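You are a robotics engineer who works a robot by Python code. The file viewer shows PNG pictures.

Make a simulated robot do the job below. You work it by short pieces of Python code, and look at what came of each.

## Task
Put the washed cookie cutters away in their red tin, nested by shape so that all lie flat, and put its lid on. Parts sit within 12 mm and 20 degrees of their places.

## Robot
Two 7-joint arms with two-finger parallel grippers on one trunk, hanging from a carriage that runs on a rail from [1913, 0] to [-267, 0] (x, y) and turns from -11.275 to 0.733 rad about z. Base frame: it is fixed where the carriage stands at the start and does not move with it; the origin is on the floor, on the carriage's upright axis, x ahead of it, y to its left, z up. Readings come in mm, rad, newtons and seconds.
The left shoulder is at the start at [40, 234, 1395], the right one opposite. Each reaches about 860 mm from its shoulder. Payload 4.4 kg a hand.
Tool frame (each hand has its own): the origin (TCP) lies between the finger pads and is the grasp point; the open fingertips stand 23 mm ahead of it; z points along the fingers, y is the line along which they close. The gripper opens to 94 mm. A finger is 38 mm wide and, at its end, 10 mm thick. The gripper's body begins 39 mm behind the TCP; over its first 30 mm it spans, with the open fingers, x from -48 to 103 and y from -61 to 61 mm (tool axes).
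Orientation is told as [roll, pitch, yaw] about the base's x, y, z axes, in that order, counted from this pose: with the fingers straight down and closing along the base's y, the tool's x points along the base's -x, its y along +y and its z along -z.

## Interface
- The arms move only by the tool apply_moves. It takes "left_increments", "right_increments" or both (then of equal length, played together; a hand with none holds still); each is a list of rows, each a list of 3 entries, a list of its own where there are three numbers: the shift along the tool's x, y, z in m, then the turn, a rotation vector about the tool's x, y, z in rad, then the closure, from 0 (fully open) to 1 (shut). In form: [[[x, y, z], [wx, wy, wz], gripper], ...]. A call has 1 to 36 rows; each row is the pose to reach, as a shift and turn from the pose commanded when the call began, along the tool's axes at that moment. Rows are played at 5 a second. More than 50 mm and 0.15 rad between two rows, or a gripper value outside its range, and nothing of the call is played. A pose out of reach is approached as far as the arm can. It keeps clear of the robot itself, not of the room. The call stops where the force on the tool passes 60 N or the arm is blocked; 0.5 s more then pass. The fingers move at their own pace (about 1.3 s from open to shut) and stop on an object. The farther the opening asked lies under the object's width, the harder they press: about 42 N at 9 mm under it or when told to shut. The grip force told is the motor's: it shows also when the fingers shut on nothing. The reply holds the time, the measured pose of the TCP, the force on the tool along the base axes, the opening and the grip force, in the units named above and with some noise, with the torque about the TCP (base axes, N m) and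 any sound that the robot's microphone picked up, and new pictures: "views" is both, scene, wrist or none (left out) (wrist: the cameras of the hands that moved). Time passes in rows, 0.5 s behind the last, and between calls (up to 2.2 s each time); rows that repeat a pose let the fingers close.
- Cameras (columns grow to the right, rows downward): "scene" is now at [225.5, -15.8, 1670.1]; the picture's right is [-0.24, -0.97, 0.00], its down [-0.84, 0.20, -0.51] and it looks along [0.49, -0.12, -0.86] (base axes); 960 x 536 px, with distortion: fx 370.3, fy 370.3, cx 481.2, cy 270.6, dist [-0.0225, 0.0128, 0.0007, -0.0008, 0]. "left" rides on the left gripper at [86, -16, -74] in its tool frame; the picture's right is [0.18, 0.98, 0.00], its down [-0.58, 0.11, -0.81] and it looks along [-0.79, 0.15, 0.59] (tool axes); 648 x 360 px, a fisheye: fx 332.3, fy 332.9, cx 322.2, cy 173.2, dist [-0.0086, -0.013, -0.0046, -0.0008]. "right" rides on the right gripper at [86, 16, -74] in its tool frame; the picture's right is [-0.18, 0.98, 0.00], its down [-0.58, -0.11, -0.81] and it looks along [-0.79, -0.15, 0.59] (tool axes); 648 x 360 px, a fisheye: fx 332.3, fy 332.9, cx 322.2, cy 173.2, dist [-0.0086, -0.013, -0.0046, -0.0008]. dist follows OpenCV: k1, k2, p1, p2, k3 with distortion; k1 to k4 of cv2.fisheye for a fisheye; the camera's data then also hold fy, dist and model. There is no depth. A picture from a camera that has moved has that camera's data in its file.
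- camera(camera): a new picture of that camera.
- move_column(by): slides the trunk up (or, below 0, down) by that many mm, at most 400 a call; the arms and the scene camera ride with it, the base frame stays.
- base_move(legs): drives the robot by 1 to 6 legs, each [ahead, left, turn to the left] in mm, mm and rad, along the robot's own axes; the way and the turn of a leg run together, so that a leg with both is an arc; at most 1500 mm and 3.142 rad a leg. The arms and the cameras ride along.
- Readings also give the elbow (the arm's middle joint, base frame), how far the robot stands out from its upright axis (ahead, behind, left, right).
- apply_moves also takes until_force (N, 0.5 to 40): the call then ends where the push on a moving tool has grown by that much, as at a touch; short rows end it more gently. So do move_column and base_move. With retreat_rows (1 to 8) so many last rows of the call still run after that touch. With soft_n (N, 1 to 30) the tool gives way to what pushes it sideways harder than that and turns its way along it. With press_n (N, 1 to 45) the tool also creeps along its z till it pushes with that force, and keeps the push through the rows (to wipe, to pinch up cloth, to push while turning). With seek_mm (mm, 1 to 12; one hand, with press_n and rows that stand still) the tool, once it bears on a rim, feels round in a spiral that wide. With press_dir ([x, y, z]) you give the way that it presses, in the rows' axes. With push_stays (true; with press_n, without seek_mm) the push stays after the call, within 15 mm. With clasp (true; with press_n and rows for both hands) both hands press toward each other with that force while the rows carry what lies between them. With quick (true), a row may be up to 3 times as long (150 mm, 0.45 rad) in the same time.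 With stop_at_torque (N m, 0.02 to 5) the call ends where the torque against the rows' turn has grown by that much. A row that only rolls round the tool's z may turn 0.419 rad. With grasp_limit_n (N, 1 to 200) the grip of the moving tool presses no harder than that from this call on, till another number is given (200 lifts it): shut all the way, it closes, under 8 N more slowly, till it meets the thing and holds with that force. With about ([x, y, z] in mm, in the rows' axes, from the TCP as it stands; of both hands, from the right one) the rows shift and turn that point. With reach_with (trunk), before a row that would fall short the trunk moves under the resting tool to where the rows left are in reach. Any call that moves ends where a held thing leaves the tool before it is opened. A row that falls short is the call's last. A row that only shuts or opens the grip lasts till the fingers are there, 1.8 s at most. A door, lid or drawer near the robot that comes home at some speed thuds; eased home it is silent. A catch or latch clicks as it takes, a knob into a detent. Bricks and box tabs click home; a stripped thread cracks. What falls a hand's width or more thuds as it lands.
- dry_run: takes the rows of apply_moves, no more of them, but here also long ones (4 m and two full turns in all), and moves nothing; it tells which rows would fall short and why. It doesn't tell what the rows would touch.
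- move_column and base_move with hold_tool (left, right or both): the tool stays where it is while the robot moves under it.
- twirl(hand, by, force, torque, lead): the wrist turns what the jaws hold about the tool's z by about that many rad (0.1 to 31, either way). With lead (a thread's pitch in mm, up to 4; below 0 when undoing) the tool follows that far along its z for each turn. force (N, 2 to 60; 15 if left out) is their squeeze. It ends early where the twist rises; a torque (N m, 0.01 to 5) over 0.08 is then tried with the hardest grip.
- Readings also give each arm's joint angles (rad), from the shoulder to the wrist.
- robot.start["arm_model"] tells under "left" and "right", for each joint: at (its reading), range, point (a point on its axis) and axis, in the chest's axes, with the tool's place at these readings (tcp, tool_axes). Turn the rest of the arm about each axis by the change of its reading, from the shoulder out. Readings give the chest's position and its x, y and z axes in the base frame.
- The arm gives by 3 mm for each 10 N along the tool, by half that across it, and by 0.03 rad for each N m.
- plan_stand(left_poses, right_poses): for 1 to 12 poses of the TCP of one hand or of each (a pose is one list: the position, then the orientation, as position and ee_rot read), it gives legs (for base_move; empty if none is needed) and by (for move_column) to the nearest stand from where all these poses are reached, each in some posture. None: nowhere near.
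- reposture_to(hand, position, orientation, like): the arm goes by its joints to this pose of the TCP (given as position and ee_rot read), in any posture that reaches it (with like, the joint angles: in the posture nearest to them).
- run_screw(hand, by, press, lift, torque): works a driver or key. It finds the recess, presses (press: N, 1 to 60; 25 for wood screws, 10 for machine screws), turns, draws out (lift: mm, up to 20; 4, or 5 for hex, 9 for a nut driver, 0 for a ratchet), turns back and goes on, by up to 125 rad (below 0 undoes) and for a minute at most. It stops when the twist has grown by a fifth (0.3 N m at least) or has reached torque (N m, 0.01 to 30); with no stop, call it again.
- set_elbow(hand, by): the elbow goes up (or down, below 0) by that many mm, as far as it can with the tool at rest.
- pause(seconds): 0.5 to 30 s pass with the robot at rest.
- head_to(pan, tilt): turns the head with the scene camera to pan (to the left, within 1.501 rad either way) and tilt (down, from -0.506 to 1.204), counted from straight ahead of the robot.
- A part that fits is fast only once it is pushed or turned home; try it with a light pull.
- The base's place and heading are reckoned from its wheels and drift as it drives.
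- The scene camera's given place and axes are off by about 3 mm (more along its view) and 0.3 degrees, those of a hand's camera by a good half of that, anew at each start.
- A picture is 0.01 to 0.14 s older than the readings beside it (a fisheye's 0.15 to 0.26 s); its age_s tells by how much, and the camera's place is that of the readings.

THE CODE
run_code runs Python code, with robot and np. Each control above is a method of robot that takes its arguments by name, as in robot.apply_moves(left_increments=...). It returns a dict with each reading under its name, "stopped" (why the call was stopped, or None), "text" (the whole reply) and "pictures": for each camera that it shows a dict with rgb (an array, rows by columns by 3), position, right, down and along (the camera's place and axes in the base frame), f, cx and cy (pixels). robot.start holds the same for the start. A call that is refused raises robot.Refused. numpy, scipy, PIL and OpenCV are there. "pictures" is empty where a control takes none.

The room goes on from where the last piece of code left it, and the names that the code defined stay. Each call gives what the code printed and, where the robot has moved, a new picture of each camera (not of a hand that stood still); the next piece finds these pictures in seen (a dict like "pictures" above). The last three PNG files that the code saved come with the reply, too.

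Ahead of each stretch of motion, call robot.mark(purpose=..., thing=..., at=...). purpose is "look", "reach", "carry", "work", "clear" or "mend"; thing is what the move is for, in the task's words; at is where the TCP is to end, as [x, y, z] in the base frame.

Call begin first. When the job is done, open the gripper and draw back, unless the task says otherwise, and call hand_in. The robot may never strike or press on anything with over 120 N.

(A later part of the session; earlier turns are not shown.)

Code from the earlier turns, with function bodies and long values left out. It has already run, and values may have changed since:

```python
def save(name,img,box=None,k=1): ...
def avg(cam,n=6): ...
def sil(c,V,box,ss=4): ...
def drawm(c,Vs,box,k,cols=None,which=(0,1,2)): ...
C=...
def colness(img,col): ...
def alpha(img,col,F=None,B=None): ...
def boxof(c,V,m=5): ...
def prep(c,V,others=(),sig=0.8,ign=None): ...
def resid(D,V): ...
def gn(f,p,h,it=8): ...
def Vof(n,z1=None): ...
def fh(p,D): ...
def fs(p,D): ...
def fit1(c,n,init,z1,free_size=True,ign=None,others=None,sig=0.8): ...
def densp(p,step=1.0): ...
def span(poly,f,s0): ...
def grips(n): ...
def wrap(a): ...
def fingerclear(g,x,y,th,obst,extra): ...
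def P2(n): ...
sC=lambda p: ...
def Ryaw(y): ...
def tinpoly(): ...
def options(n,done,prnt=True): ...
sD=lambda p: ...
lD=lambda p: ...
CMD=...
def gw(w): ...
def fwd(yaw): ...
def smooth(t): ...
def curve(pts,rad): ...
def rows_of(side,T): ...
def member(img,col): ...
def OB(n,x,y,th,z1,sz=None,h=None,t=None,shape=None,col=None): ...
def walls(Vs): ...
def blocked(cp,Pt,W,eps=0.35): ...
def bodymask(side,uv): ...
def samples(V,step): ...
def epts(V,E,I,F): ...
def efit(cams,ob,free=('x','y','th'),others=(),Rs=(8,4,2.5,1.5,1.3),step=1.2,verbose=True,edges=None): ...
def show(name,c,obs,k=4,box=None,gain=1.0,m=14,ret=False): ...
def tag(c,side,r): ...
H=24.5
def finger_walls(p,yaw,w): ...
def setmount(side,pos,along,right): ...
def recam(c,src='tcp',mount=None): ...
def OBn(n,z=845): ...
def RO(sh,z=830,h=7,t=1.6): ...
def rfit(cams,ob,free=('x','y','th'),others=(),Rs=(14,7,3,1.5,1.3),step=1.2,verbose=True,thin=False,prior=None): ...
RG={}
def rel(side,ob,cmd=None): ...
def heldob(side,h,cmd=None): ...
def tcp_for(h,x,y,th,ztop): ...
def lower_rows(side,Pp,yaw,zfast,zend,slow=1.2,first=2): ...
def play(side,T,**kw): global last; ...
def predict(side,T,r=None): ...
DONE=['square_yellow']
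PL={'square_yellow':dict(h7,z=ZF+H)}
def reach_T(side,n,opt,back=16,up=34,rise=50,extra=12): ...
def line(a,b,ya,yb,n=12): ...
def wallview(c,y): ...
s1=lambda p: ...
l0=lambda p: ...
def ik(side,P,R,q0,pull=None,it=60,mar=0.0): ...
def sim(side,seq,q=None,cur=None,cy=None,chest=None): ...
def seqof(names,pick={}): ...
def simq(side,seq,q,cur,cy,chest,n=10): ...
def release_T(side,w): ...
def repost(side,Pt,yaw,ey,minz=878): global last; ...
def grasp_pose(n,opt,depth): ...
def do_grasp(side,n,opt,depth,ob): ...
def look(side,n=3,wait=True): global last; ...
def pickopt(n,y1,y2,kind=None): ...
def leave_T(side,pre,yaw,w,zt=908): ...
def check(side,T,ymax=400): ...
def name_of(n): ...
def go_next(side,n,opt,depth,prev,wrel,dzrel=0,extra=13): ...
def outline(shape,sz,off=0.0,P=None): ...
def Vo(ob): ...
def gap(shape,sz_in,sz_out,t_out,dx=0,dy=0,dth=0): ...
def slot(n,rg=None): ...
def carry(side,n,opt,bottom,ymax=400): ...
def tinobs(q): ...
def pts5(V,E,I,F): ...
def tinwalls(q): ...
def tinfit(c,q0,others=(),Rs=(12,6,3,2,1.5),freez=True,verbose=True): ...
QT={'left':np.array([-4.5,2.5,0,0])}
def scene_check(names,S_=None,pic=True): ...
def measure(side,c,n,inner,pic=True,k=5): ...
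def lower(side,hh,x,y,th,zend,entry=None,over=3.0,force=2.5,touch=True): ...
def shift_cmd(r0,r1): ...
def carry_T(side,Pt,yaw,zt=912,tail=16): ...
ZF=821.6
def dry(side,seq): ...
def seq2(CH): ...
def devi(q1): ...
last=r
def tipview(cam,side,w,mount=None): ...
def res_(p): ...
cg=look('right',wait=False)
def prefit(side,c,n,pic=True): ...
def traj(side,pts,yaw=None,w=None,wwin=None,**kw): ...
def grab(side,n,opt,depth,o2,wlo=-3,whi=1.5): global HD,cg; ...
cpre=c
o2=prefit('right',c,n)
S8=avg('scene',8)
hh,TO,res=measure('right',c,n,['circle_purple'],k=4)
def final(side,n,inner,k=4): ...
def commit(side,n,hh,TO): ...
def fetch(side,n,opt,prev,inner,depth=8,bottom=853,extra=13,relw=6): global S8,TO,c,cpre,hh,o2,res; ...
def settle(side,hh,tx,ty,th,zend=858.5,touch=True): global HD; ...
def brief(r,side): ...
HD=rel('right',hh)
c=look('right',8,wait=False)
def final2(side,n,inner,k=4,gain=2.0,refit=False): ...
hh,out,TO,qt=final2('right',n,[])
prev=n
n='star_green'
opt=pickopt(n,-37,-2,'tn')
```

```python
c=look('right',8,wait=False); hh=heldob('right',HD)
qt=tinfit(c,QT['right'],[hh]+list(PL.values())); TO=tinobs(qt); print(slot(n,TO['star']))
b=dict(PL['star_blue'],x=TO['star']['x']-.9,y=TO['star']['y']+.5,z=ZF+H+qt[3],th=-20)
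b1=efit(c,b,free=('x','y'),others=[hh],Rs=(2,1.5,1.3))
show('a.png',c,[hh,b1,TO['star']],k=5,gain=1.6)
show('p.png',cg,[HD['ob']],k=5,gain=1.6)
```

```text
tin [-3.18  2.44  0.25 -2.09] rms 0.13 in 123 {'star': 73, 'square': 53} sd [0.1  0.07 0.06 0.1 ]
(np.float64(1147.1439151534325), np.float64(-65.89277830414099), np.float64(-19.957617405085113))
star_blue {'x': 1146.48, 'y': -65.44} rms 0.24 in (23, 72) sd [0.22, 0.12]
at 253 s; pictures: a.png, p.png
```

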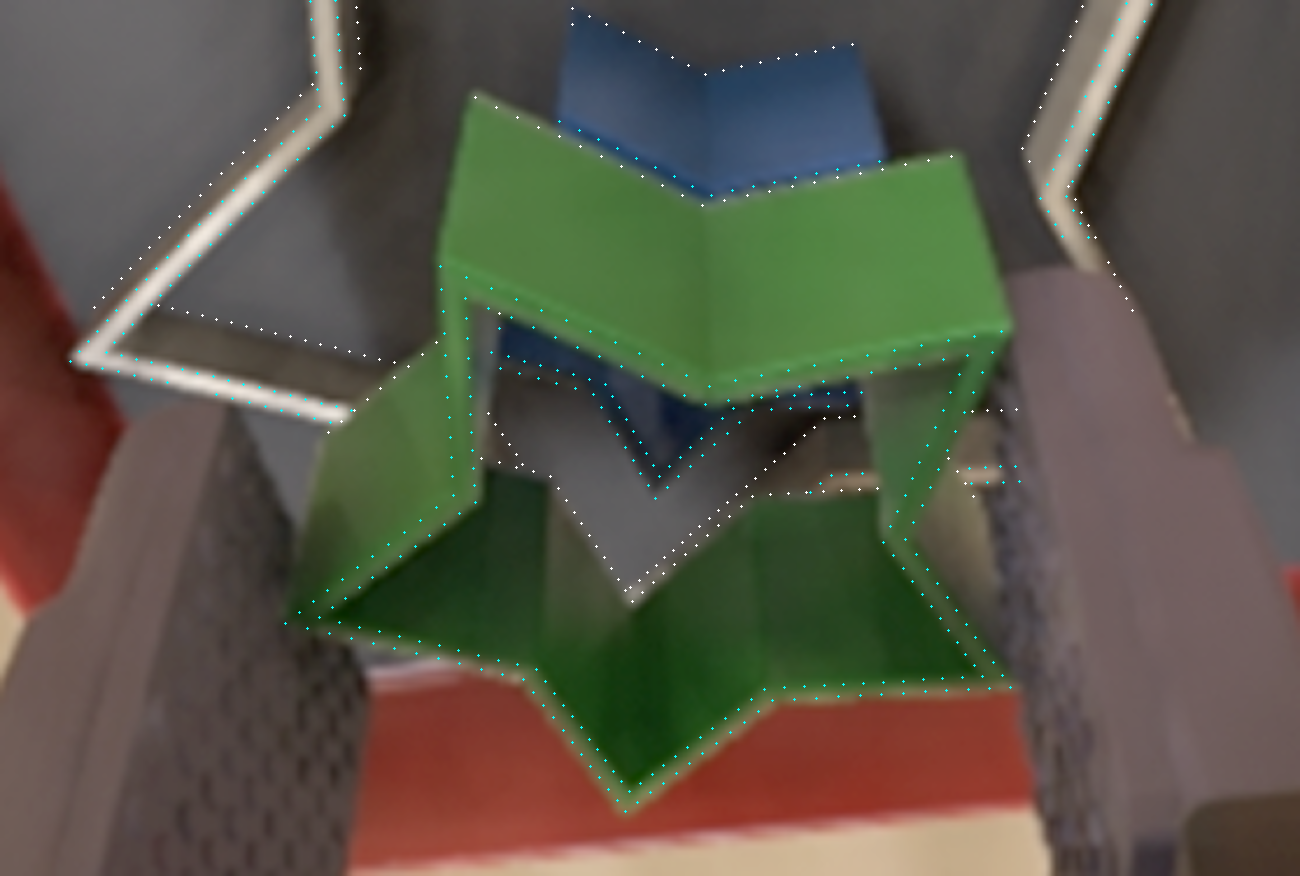

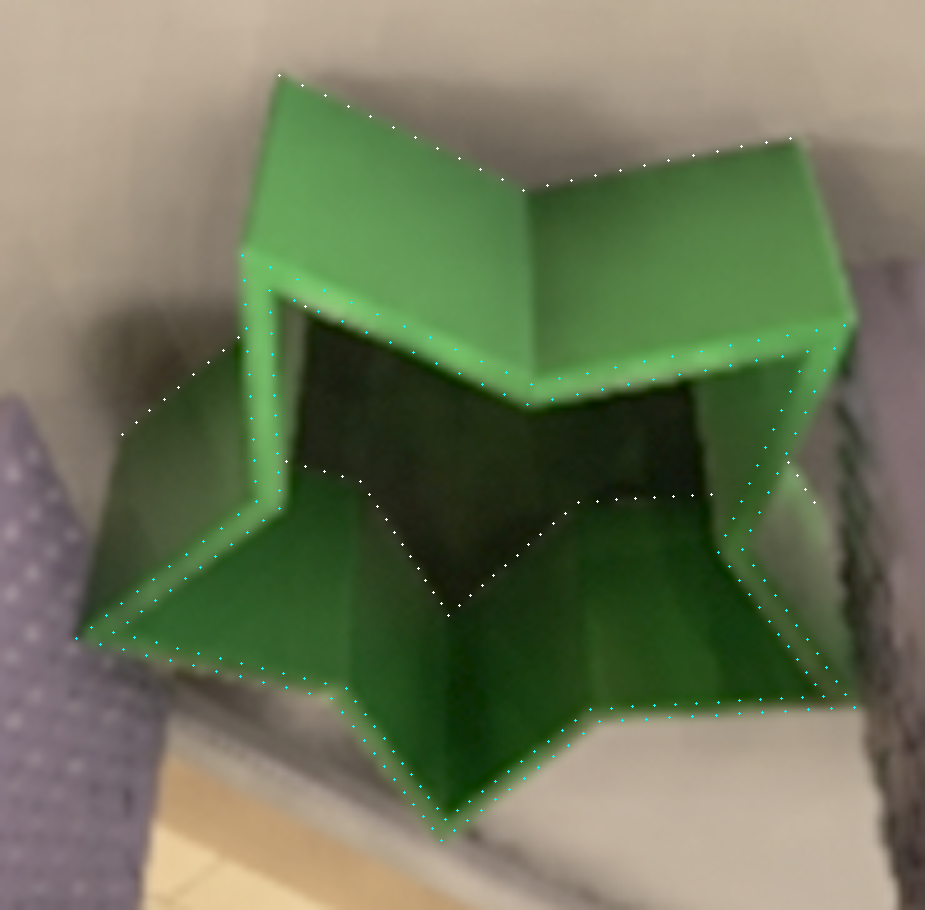

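```python
r=lower('right',hh,1146.65,-65.85,-20.0,859.6,entry=884)
hh,out,TO,qt=final2('right',n,['star_blue'],gain=1.6)
```

```text
shift [0.  1.3] turn -0.1
right t 256.6 pos [1146.9, -68.3, 859.5] rot [-0.001, 0.001, -0.035] F [0.0, 0.0, 0.2] w 58.4 gf 12.2 | stop: stopped in row 14 (right hand): the force on the tool changed by as much as was asked; the commanded pose now lies on the row's line, as far along as the tool got
   cmd [1147.3  -68.5  859.5] -2.0 rows 15
tin [-3.28  1.69  0.15 -0.43] rms 0.19 in 185 {'star': 142, 'square': 52} sd [0.07 0.05 0.04 0.06]
  ridge [1146.97  -66.72  -20.05] off ridge slot [-0.3  0.9  0.1] tops 845.1 845.7
star_blue {'x': 1145.71, 'y': -65.09, 'th': -19.3} rms 0.28 in (80, 130) sd [0.08, 0.07, 0.21]
  off star_blue [ 0.9 -0.8 -0.7]
at 257 s; pictures: scene, right, a.png
```

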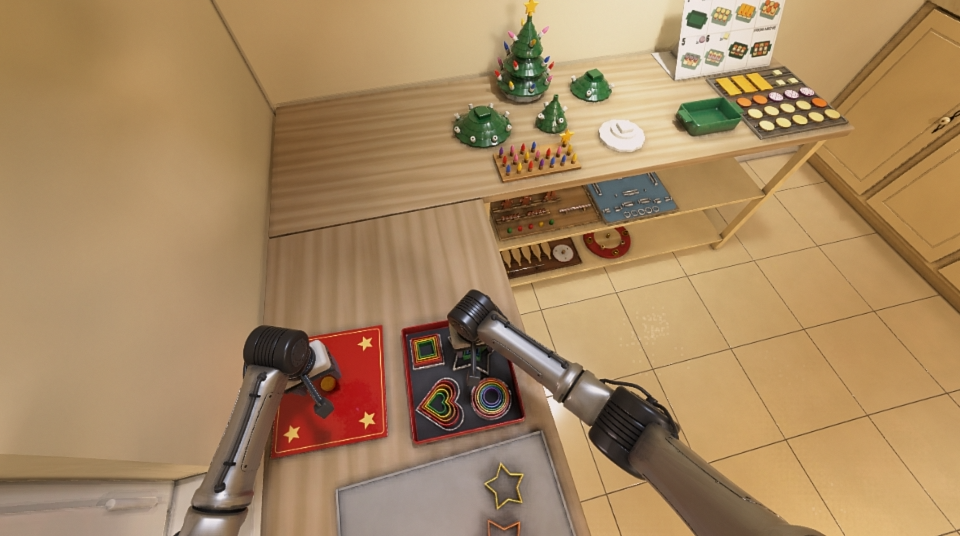

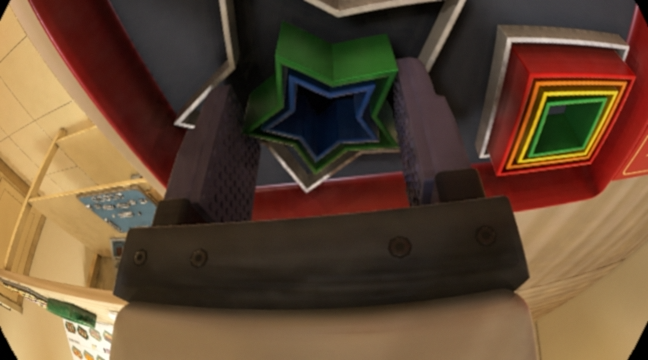

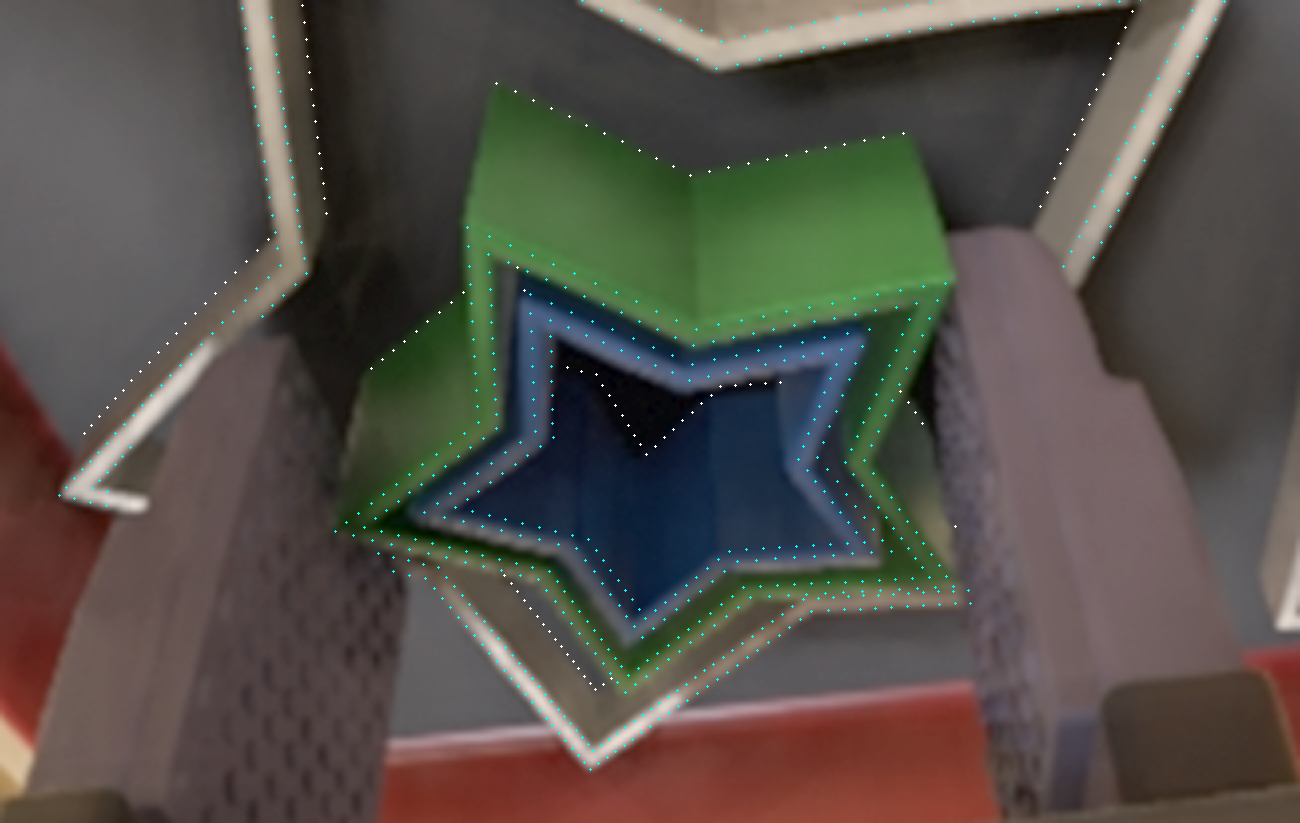

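```python
commit('right',n,hh,TO); prev=n; RG['star'].update(x=1146.8,y=-66.4,th=-20.0)
def fetch2(side,n,opt,prev,inner,depth=8,bottom=853,extra=13,relw=6):
    global cpre,c,o2,hh,TO,res,S8,qt
    c=go_next(side,n,opt,depth,prev,last[side+'_gripper_width']+relw+.5,extra=extra); cpre=c; print('opening',last[side+'_gripper_width'])
    o2=prefit(side,c,n,pic=False); S8=avg('scene',6); save('s.png',S8['rgb'],(395,305,530,450),5)
    if not(np.hypot(o2['x']-C[n][2],o2['y']-C[n][3])<7 and abs(o2['z']-847)<3 and o2['nin'][0]>0.55*o2['nin'][1]):
        show('p.png',c,[o2],k=4); raise RuntimeError('cutter not where expected')
    ob=[P2(k) for k in C if k not in DONE and k!=n]
    if ob: print('  clearance',round(fingerclear(opt[1],C[n][2],C[n][3],C[n][4],np.vstack(ob),extra/2),1))
    try: grab(side,n,opt,depth,o2)
    finally: show('p.png',cg,[HD['ob']],k=4,gain=1.3)
    c=carry(side,n,opt,bottom); hover(side,n,inner)
def hover(side,n,inner):
    global c,hh,TO,qt,res
    c=look(side,8,wait=False); hh=heldob(side,HD); print('  track err',(np.array(last[side+'_position'])-CMD[side]['p']).round(1),'held',np.round([hh['x'],hh['y'],hh['th']],2))
    qt=tinfit(c,QT[side],[hh]+list(PL.values())); TO=tinobs(qt); print('  slot by ridges',np.round(slot(n,TO[C[n][0]]),2)); res=[]
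    for m in inner:
        b=dict(PL[m],x=TO['star']['x'],y=TO['star']['y'],z=ZF+H+qt[3]); res.append(efit(c,b,free=('x','y','th'),others=[hh]+[v for k_,v in PL.items() if k_!=m],Rs=(3,2,1.5,1.3)))
    show('a.png',c,[hh]+res+[TO['star']],k=4,gain=1.4)
n='star_yellow'; opt=pickopt(n,16,-2,'tn'); fetch2('right',n,opt,prev,['star_green'],relw=6)
```

```text
star_yellow tn w 72.5 pick 16 15.6 place -2 17.6
right t 257.3 pos [1146.9, -68.4, 859.4] rot [-0.001, 0.001, -0.035] F [-0.3, -0.5, -0.1] w 64.5 gf 0.0 | stop: None
   cmd [1147.3  -68.5  859.5] -2.0 rows 1
pred [ 0.03  0.41 -1.05  2.04  0.22 -1.69  0.83] elbow [ 884. -255. 1076.] err 0.0 | every row is in reach
right t 260.3 pos [862.2, -67.1, 886.7] rot [-0.003, -0.001, 0.28] F [-1.1, -0.2, 0.2] w 85.6 gf 0.1 | stop: None
   cmd [860.4 -66.8 886. ] 16.0 rows 13
opening 85.6
star_yellow {'x': 857.61, 'y': -61.9, 'th': -1.77} rms 0.26 in (319, 339) sd [0.03, 0.03, 0.06]
star_yellow {'x': 857.42, 'y': -61.94, 'th': -1.75, 'z': 847.28} rms 0.26 in (322, 339) sd [0.09, 0.03, 0.06, 0.12]
  moved from map by [-1.6 -0.1  0.2]
  clearance 14.7
right t 263.5 pos [860.0, -66.0, 860.4] rot [-0.003, 0.001, 0.28] F [-0.9, 0.8, -0.3] w 72.1 gf 11.6 | stop: None
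   cmd [858.9 -66.9 860.6] 16.2 rows 4
  width - model -0.4
star_yellow {'x': 858.33, 'y': -62.05, 'th': -2.38, 'z': 848.65} rms 0.31 in (268, 364) sd [0.09, 0.03, 0.06, 0.1]
  held [0.83 4.8 ] -11.95 -18.63
pred [ 0.5   0.14 -0.76  1.29  0.43 -1.58  0.69] elbow [ 882. -263. 1076.] err 0.0 | every row is in reach
right t 266.7 pos [1146.9, -73.1, 888.6] rot [0.001, 0.004, -0.019] F [0.1, -0.1, -0.5] w 72.1 gf 12.3 | stop: None
   cmd [1145.9  -71.2  889.5] -1.4 rows 14
  track err [ 1.  -2.1 -0.8] held [1146.8  -66.4  -20. ]
tin [-3.34  3.46 -0.08 -0.52] rms 0.15 in 128 {'star': 88, 'square': 46} sd [0.1  0.06 0.06 0.1 ]
  slot by ridges [1146.71  -65.16  -20.28]
star_green {'x': 1145.7, 'y': -63.97, 'th': 50.93} rms 0.17 in (44, 92) sd [0.14, 0.19, 0.42]
at 267 s; pictures: scene, right, s.png, p.png, a.png
```

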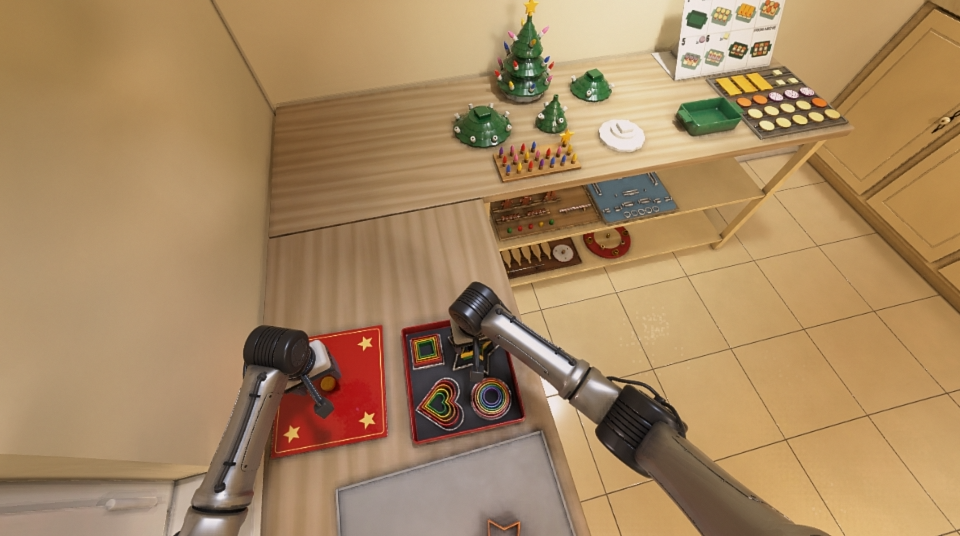

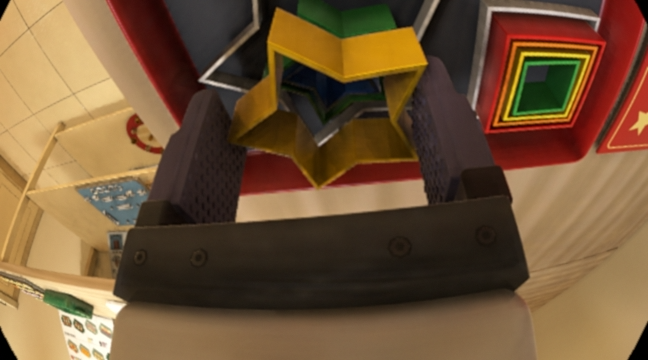

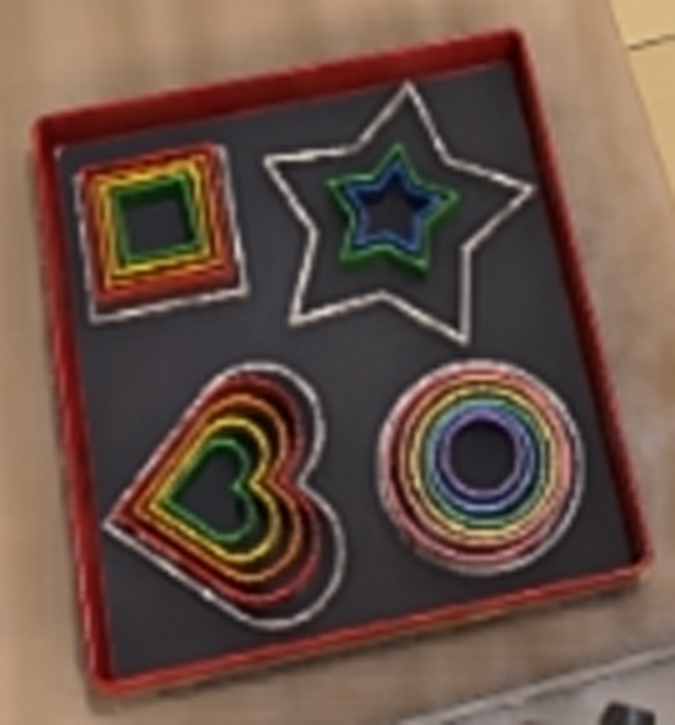

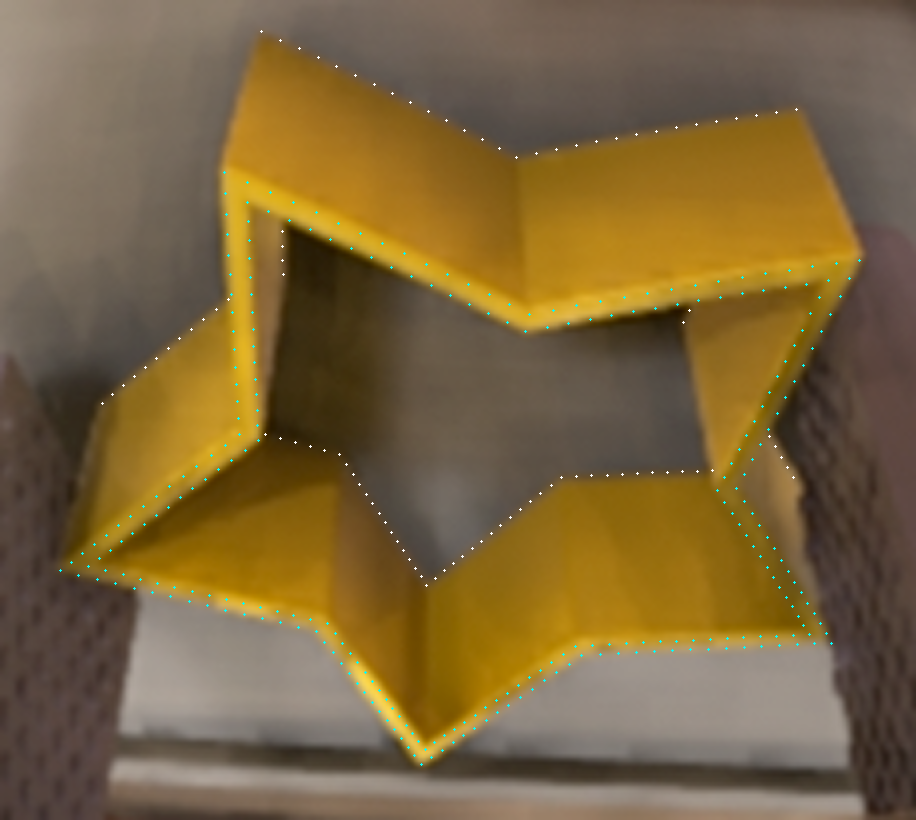

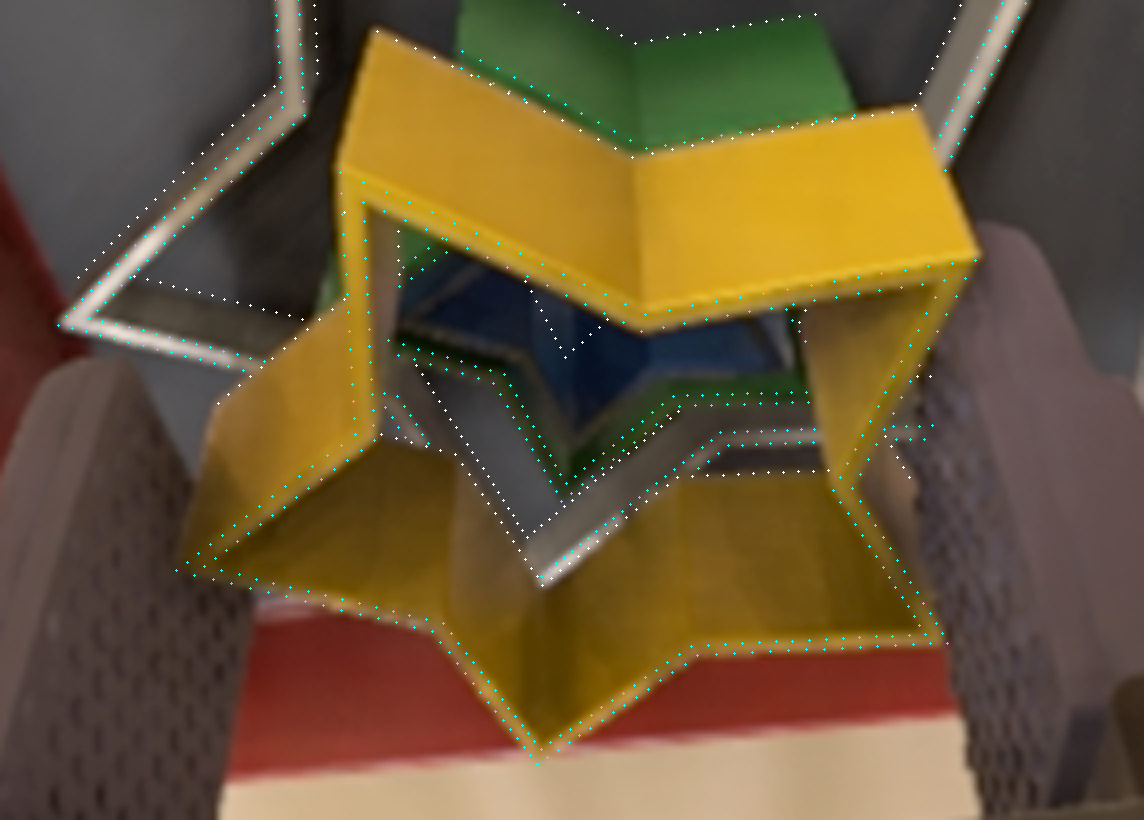

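```python
r=lower('right',hh,1146.45,-65.6,-20.2,857.4,entry=882)
hh,out,TO,qt=final2('right',n,['star_green'],gain=1.5)
```

```text
shift [-0.4  0.8] turn -0.2
right t 270.3 pos [1145.5, -71.7, 858.6] rot [0.0, 0.002, -0.027] F [-0.2, 0.6, -0.8] w 72.1 gf 12.7 | stop: stopped in row 13 (right hand): the force on the tool changed by as much as was asked; the commanded pose now lies on the row's line, as far along as the tool got
   cmd [1145.5  -70.4  858.6] -1.6 rows 15
tin [-4.28  2.88  0.27  0.01] rms 0.21 in 162 {'star': 94, 'square': 76} sd [0.06 0.05 0.04 0.08]
  ridge [1146.07  -65.43  -19.93] off ridge slot [ 0.4 -0.2 -0.3] tops 846.6 846.1
star_green {'x': 1144.97, 'y': -64.44, 'th': 51.95} rms 0.22 in (154, 170) sd [0.04, 0.05, 0.12]
  off star_green [ 1.5 -1.2 -0.2]
at 270 s; pictures: scene, right, a.png
```

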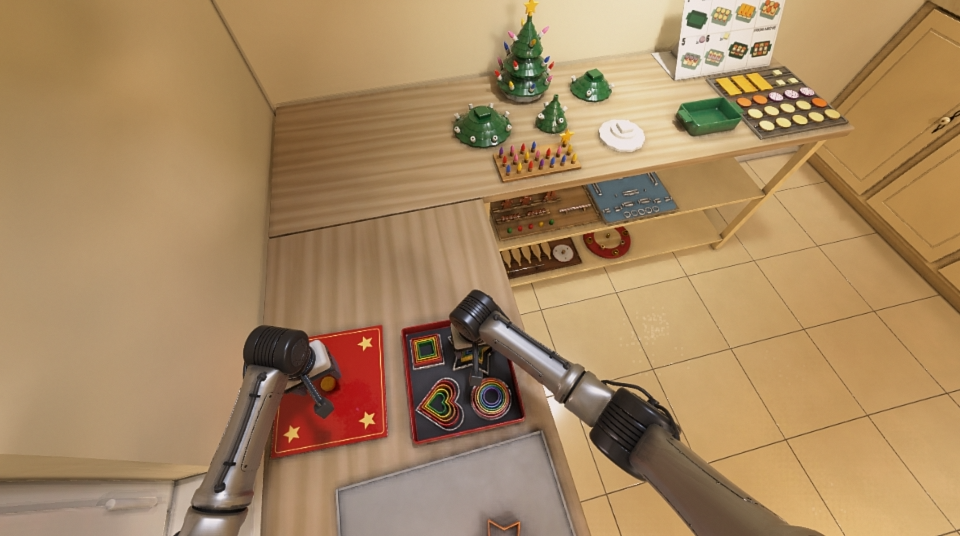

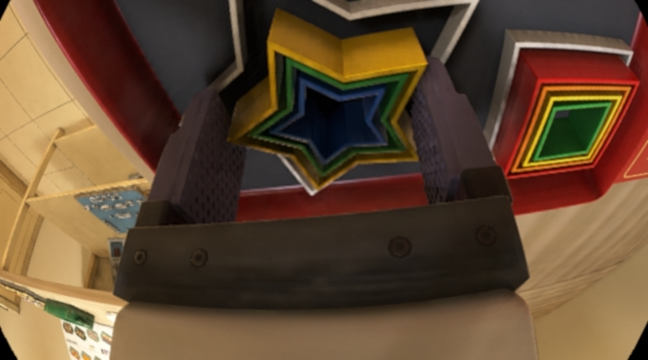

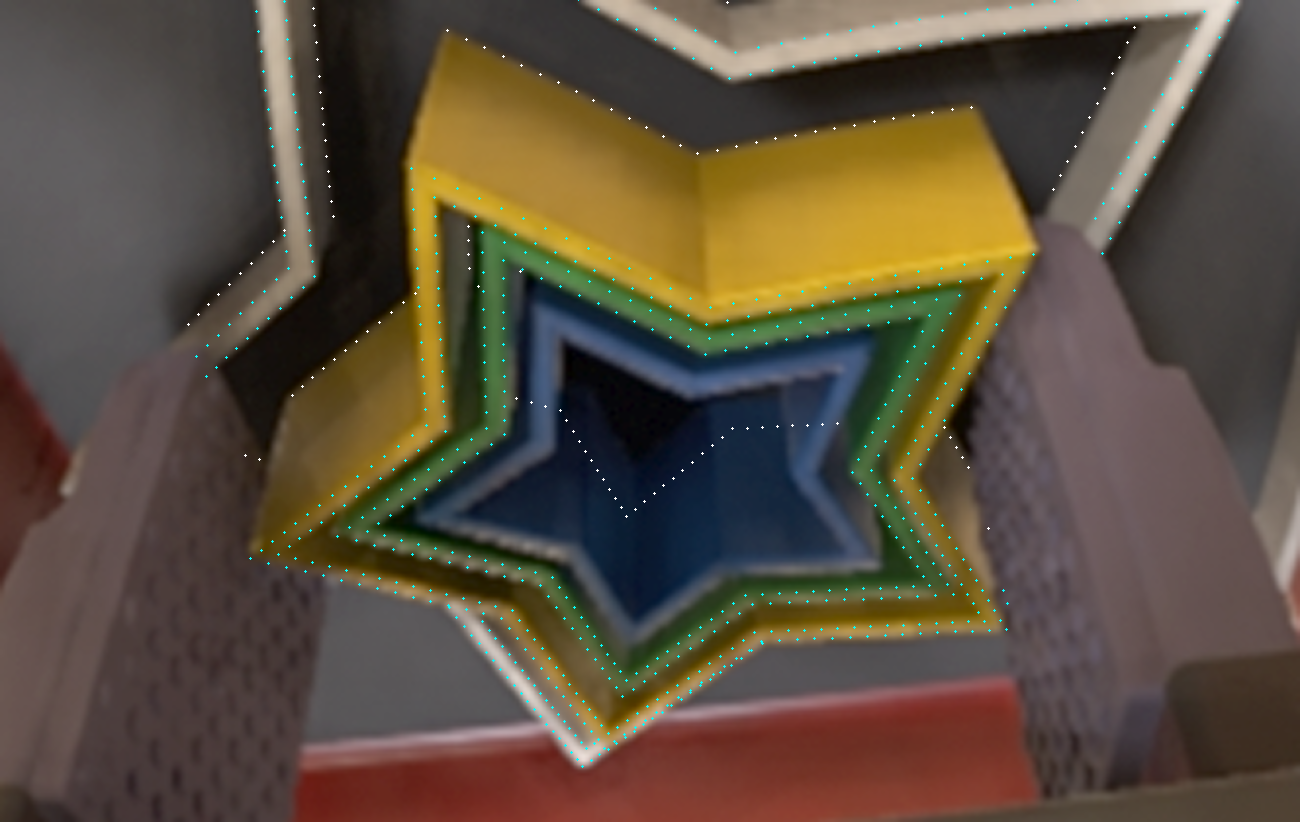

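```python
commit('right',n,hh,TO); prev=n; RG['star'].update(x=1146.5,y=-66.6,th=-20.0)
n='star_orange'; options(n,DONE); opt=pickopt(n,19,-20,'nn'); print(opt[1]); fetch2('right',n,opt,prev,['star_yellow'],relw=7,extra=15)
```

```text
star_orange tn w86 pick -35 (8) place -2 (9) | tn w86 pick 1 (28) place 34 (17) | tn w86 pick 37 (44) place -2 (9) | nn w59 pick 19 (17) place -20 (25)
star_orange nn w 59.0 pick 19 17.3 place -20 24.7
{'kind': 'nn', 'f': 0, 'tcp': array([-24.773,   0.   ]), 'w': np.float64(59.01363933016431)}
right t 271.1 pos [1145.5, -71.7, 858.5] rot [0.0, 0.002, -0.027] F [0.3, 0.2, 0.4] w 79.3 gf 0.1 | stop: None
   cmd [1145.5  -70.4  858.6] -1.6 rows 1
pred [-0.13  0.4  -1.24  2.11  0.   -1.69  0.93] elbow [ 881. -256. 1076.] err 0.0 | every row is in reach
right t 275.0 pos [742.9, -39.4, 886.6] rot [0.003, -0.001, 0.338] F [0.2, -0.4, -0.5] w 76.3 gf 0.1 | stop: None
   cmd [743.2 -40.8 886. ] 19.4 rows 15
opening 76.3
star_orange {'x': 767.64, 'y': -33.91, 'th': 19.62} rms 0.26 in (352, 465) sd [0.04, 0.04, 0.06]
star_orange {'x': 766.91, 'y': -33.99, 'th': 19.45, 'z': 847.88} rms 0.19 in (399, 465) sd [0.1, 0.03, 0.05, 0.11]
  moved from map by [ 0.3 -1.4  0.1]
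  clearance 17.3
right t 278.5 pos [744.3, -42.2, 860.4] rot [0.002, -0.001, 0.338] F [0.0, 0.2, -0.5] w 58.5 gf 12.3 | stop: None
   cmd [743.6 -42.2 860.6] 19.5 rows 4
  width - model -0.5
star_orange {'x': 769.26, 'y': -33.8, 'th': 18.96, 'z': 847.93} rms 0.21 in (230, 293) sd [0.14, 0.06, 0.08, 0.15]
  held [27.05 -0.6 ] -12.67 -0.49
pred [ 0.4   0.08 -0.67  1.37  0.31 -1.64  0.98] elbow [ 853. -244. 1059.] err 0.0 | every row is in reach
right t 281.9 pos [1122.7, -56.4, 886.4] rot [-0.001, -0.001, -0.337] F [0.2, -0.7, -0.9] w 58.7 gf 12.3 | stop: None
   cmd [1121.2  -57.   890.2] -19.5 rows 15
  track err [ 1.4  0.4 -3.6] held [1146.5  -66.6  -20. ]
tin [-4.96  0.85 -0.1   2.48] rms 0.2 in 204 {'star': 148, 'square': 68} sd [0.07 0.05 0.04 0.1 ]
  slot by ridges [1145.07  -67.79  -20.3 ]
star_yellow {'x': 1145.71, 'y': -67.8, 'th': -20.11} rms 0.21 in (104, 133) sd [0.06, 0.08, 0.12]
at 282 s; pictures: scene, right, s.png, p.png, a.png
```

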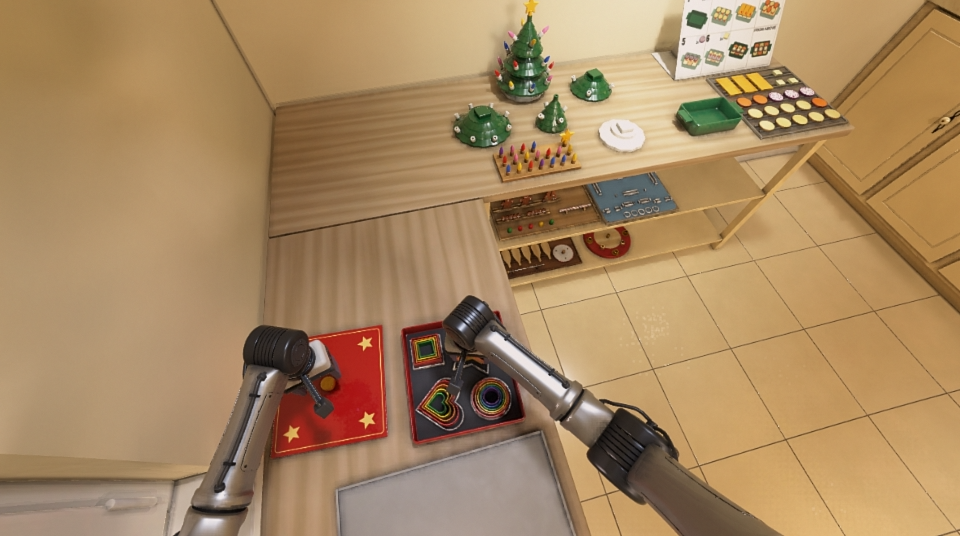

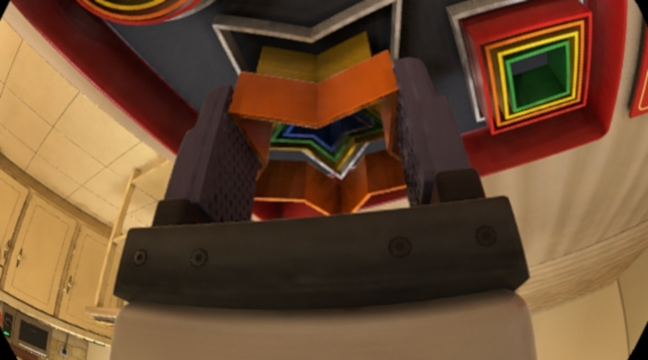

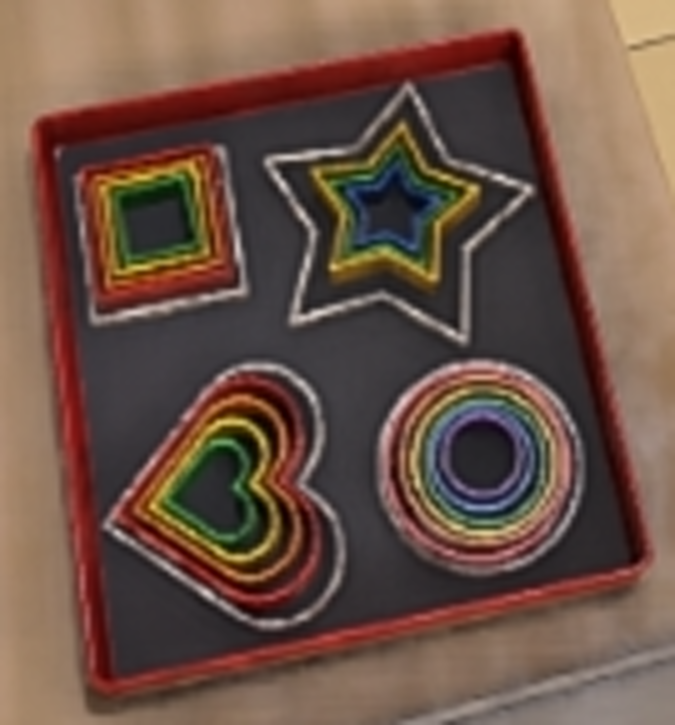

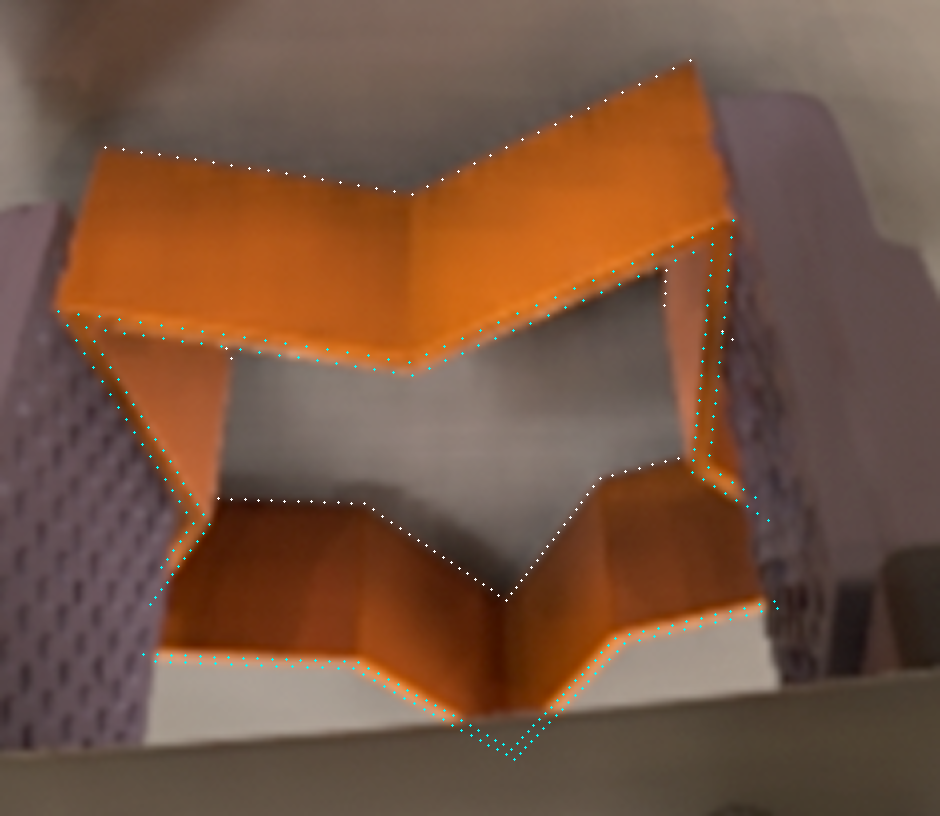

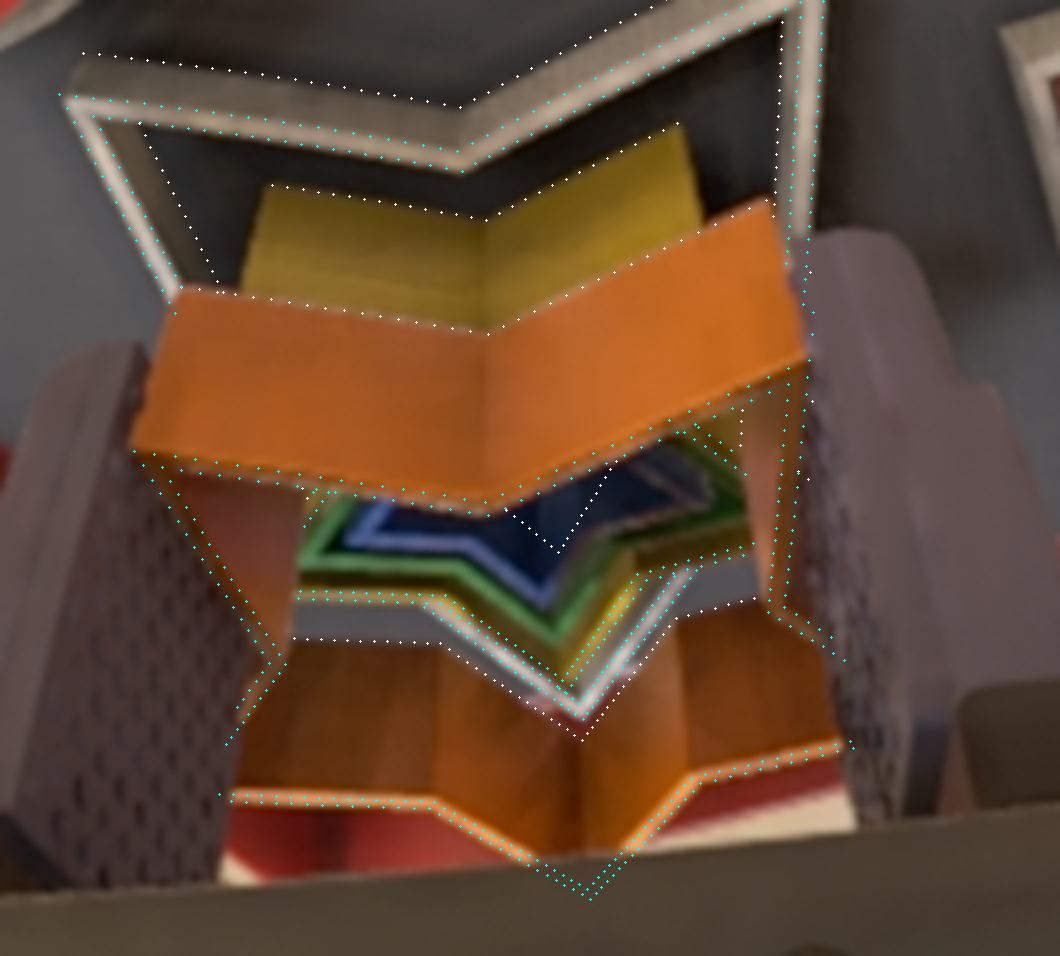

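```python
r=lower('right',hh,1146.3,-67.5,-20.15,858.2,entry=883)
hh,out,TO,qt=final2('right',n,['star_yellow'],gain=1.4)
```

```text
shift [-0.2 -0.8] turn -0.15
right t 285.3 pos [1120.0, -57.4, 857.2] rot [-0.003, -0.003, -0.345] F [-0.2, 0.1, 0.9] w 58.7 gf 12.2 | stop: stopped in row 12 (right hand): the force on the tool changed by as much as was asked; the commanded pose now lies on the row's line, as far along as the tool got
   cmd [1121.   -57.8  857.2] -19.7 rows 14
tin [-3.57  0.99  0.13 -1.61] rms 0.17 in 130 {'star': 69, 'circle': 14, 'square': 57} sd [0.08 0.06 0.06 0.12]
  ridge [1146.66  -67.44  -20.07] off ridge slot [-0.4 -0.1 -0.1] tops 844.5 844.5
star_yellow {'x': 1145.7, 'y': -66.27, 'th': -18.55} rms 0.3 in (87, 169) sd [0.07, 0.09, 0.15]
  off star_yellow [ 0.6 -1.2 -1.6]
at 285 s; pictures: scene, right, a.png
```

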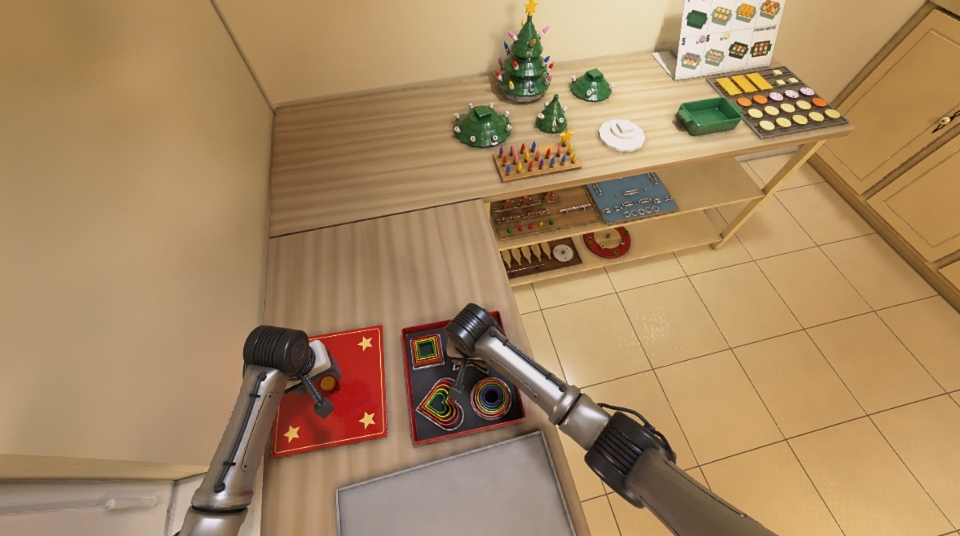

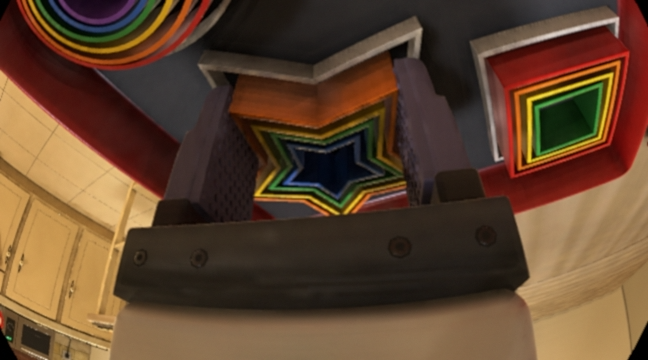

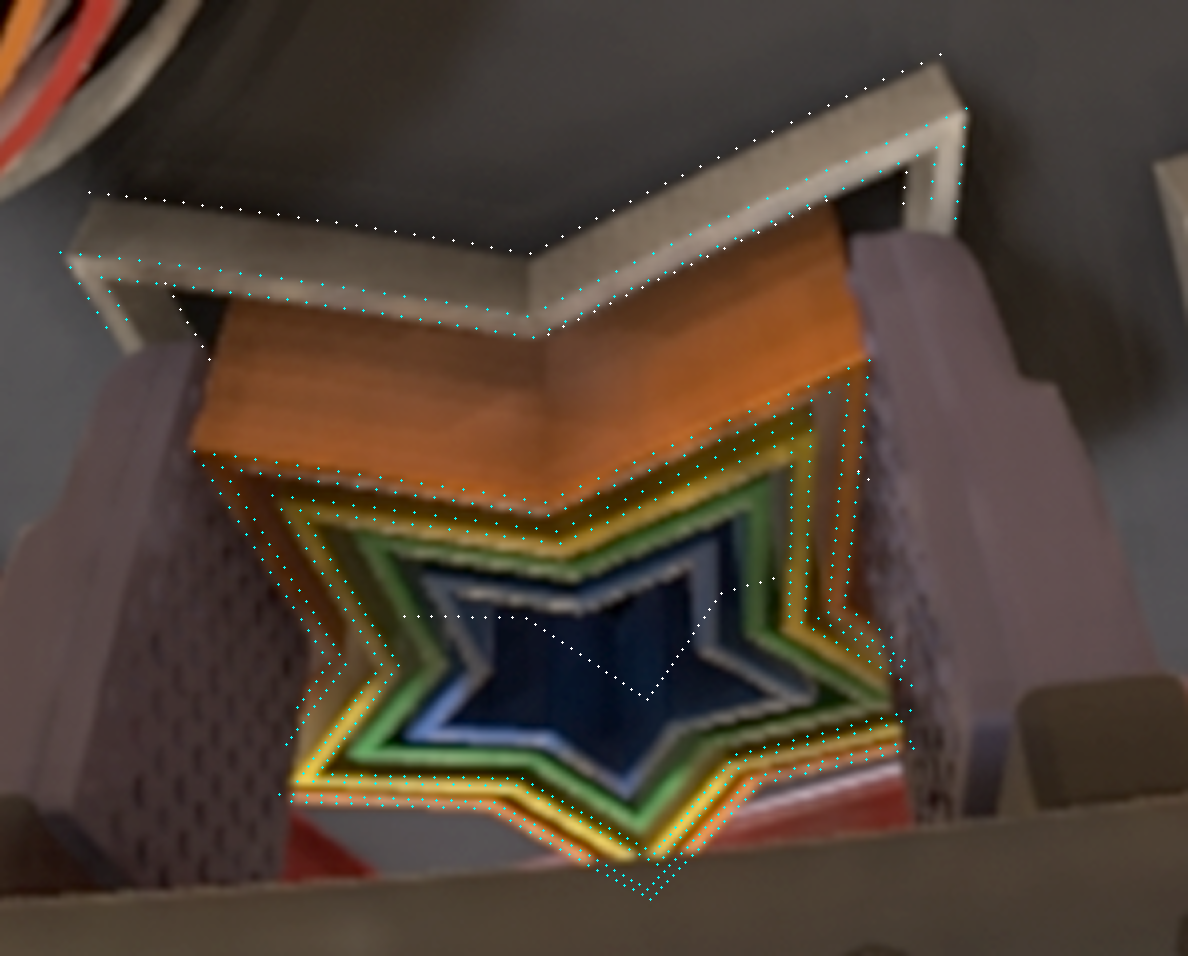

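```python
commit('right',n,hh,TO); prev=n; RG['star'].update(x=1146.3,y=-67.2,th=-20.1)
n='star_red'; opt=pickopt(n,-5,-20,'nn'); opt[1]['tcp']=opt[1]['tcp']+[-1.2,0]; print(opt[1]); fetch2('right',n,opt,prev,['star_orange'],relw=7,extra=15,bottom=854)
```

```text
star_red nn w 68.8 pick -5 623.2 place -20 21.7
{'kind': 'nn', 'f': 0, 'tcp': array([-26.985,   0.   ]), 'w': np.float64(68.7756296930128)}
right t 285.9 pos [1119.7, -58.1, 858.1] rot [-0.003, -0.003, -0.345] F [1.2, 0.2, 0.1] w 66.8 gf 0.1 | stop: None
   cmd [1121.   -57.8  857.2] -19.7 rows 1
pred [-0.49  0.51 -1.18  2.19 -0.27 -1.54  1.31] elbow [ 852. -241. 1058.] err 0.0 | every row is in reach
right t 289.8 pos [635.1, -84.1, 888.4] rot [0.0, -0.001, -0.085] F [0.3, 0.5, 0.0] w 83.7 gf 0.1 | stop: None
   cmd [636.3 -82.7 886. ] -4.8 rows 17
opening 83.7
star_red {'x': 663.95, 'y': -84.36, 'th': -4.33} rms 0.32 in (273, 537) sd [0.04, 0.04, 0.05]
star_red {'x': 665.21, 'y': -84.37, 'th': -4.47, 'z': 845.13} rms 0.24 in (393, 538) sd [0.08, 0.04, 0.04, 0.11]
  moved from map by [2.  0.6 0.3]
right t 293.1 pos [636.7, -82.5, 861.2] rot [-0.002, 0.002, -0.079] F [-0.5, 0.3, 0.3] w 68.2 gf 12.1 | stop: None
   cmd [638.3 -82.3 860.6] -4.5 rows 5
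  width - model -0.6
star_red {'x': 666.18, 'y': -84.52, 'th': -4.31, 'z': 847.25} rms 0.25 in (280, 335) sd [0.1, 0.06, 0.07, 0.1]
  held [27.96 -0.08] -13.35 0.16
pred [ 0.4   0.07 -0.66  1.38  0.29 -1.65  0.98] elbow [ 850. -242. 1058.] err 0.0 | every row is in reach
right t 297.2 pos [1117.4, -57.5, 892.2] rot [0.001, 0.001, -0.351] F [-0.8, -0.4, 0.2] w 68.2 gf 11.8 | stop: None
   cmd [1120.1  -57.4  891.9] -20.3 rows 18
  track err [-3.1 -0.3  0.2] held [1146.3  -67.2  -20.1]
tin [-2.36  1.3  -0.07 -1.56] rms 0.19 in 118 {'star': 79, 'circle': 4, 'square': 52} sd [0.11 0.06 0.07 0.21]
  slot by ridges [1147.7   -67.3   -20.27]
star_orange {'x': 1145.71, 'y': -66.8, 'th': -19.71} rms 0.24 in (145, 196) sd [0.05, 0.08, 0.08]
at 298 s; pictures: scene, right, s.png, p.png, a.png
```

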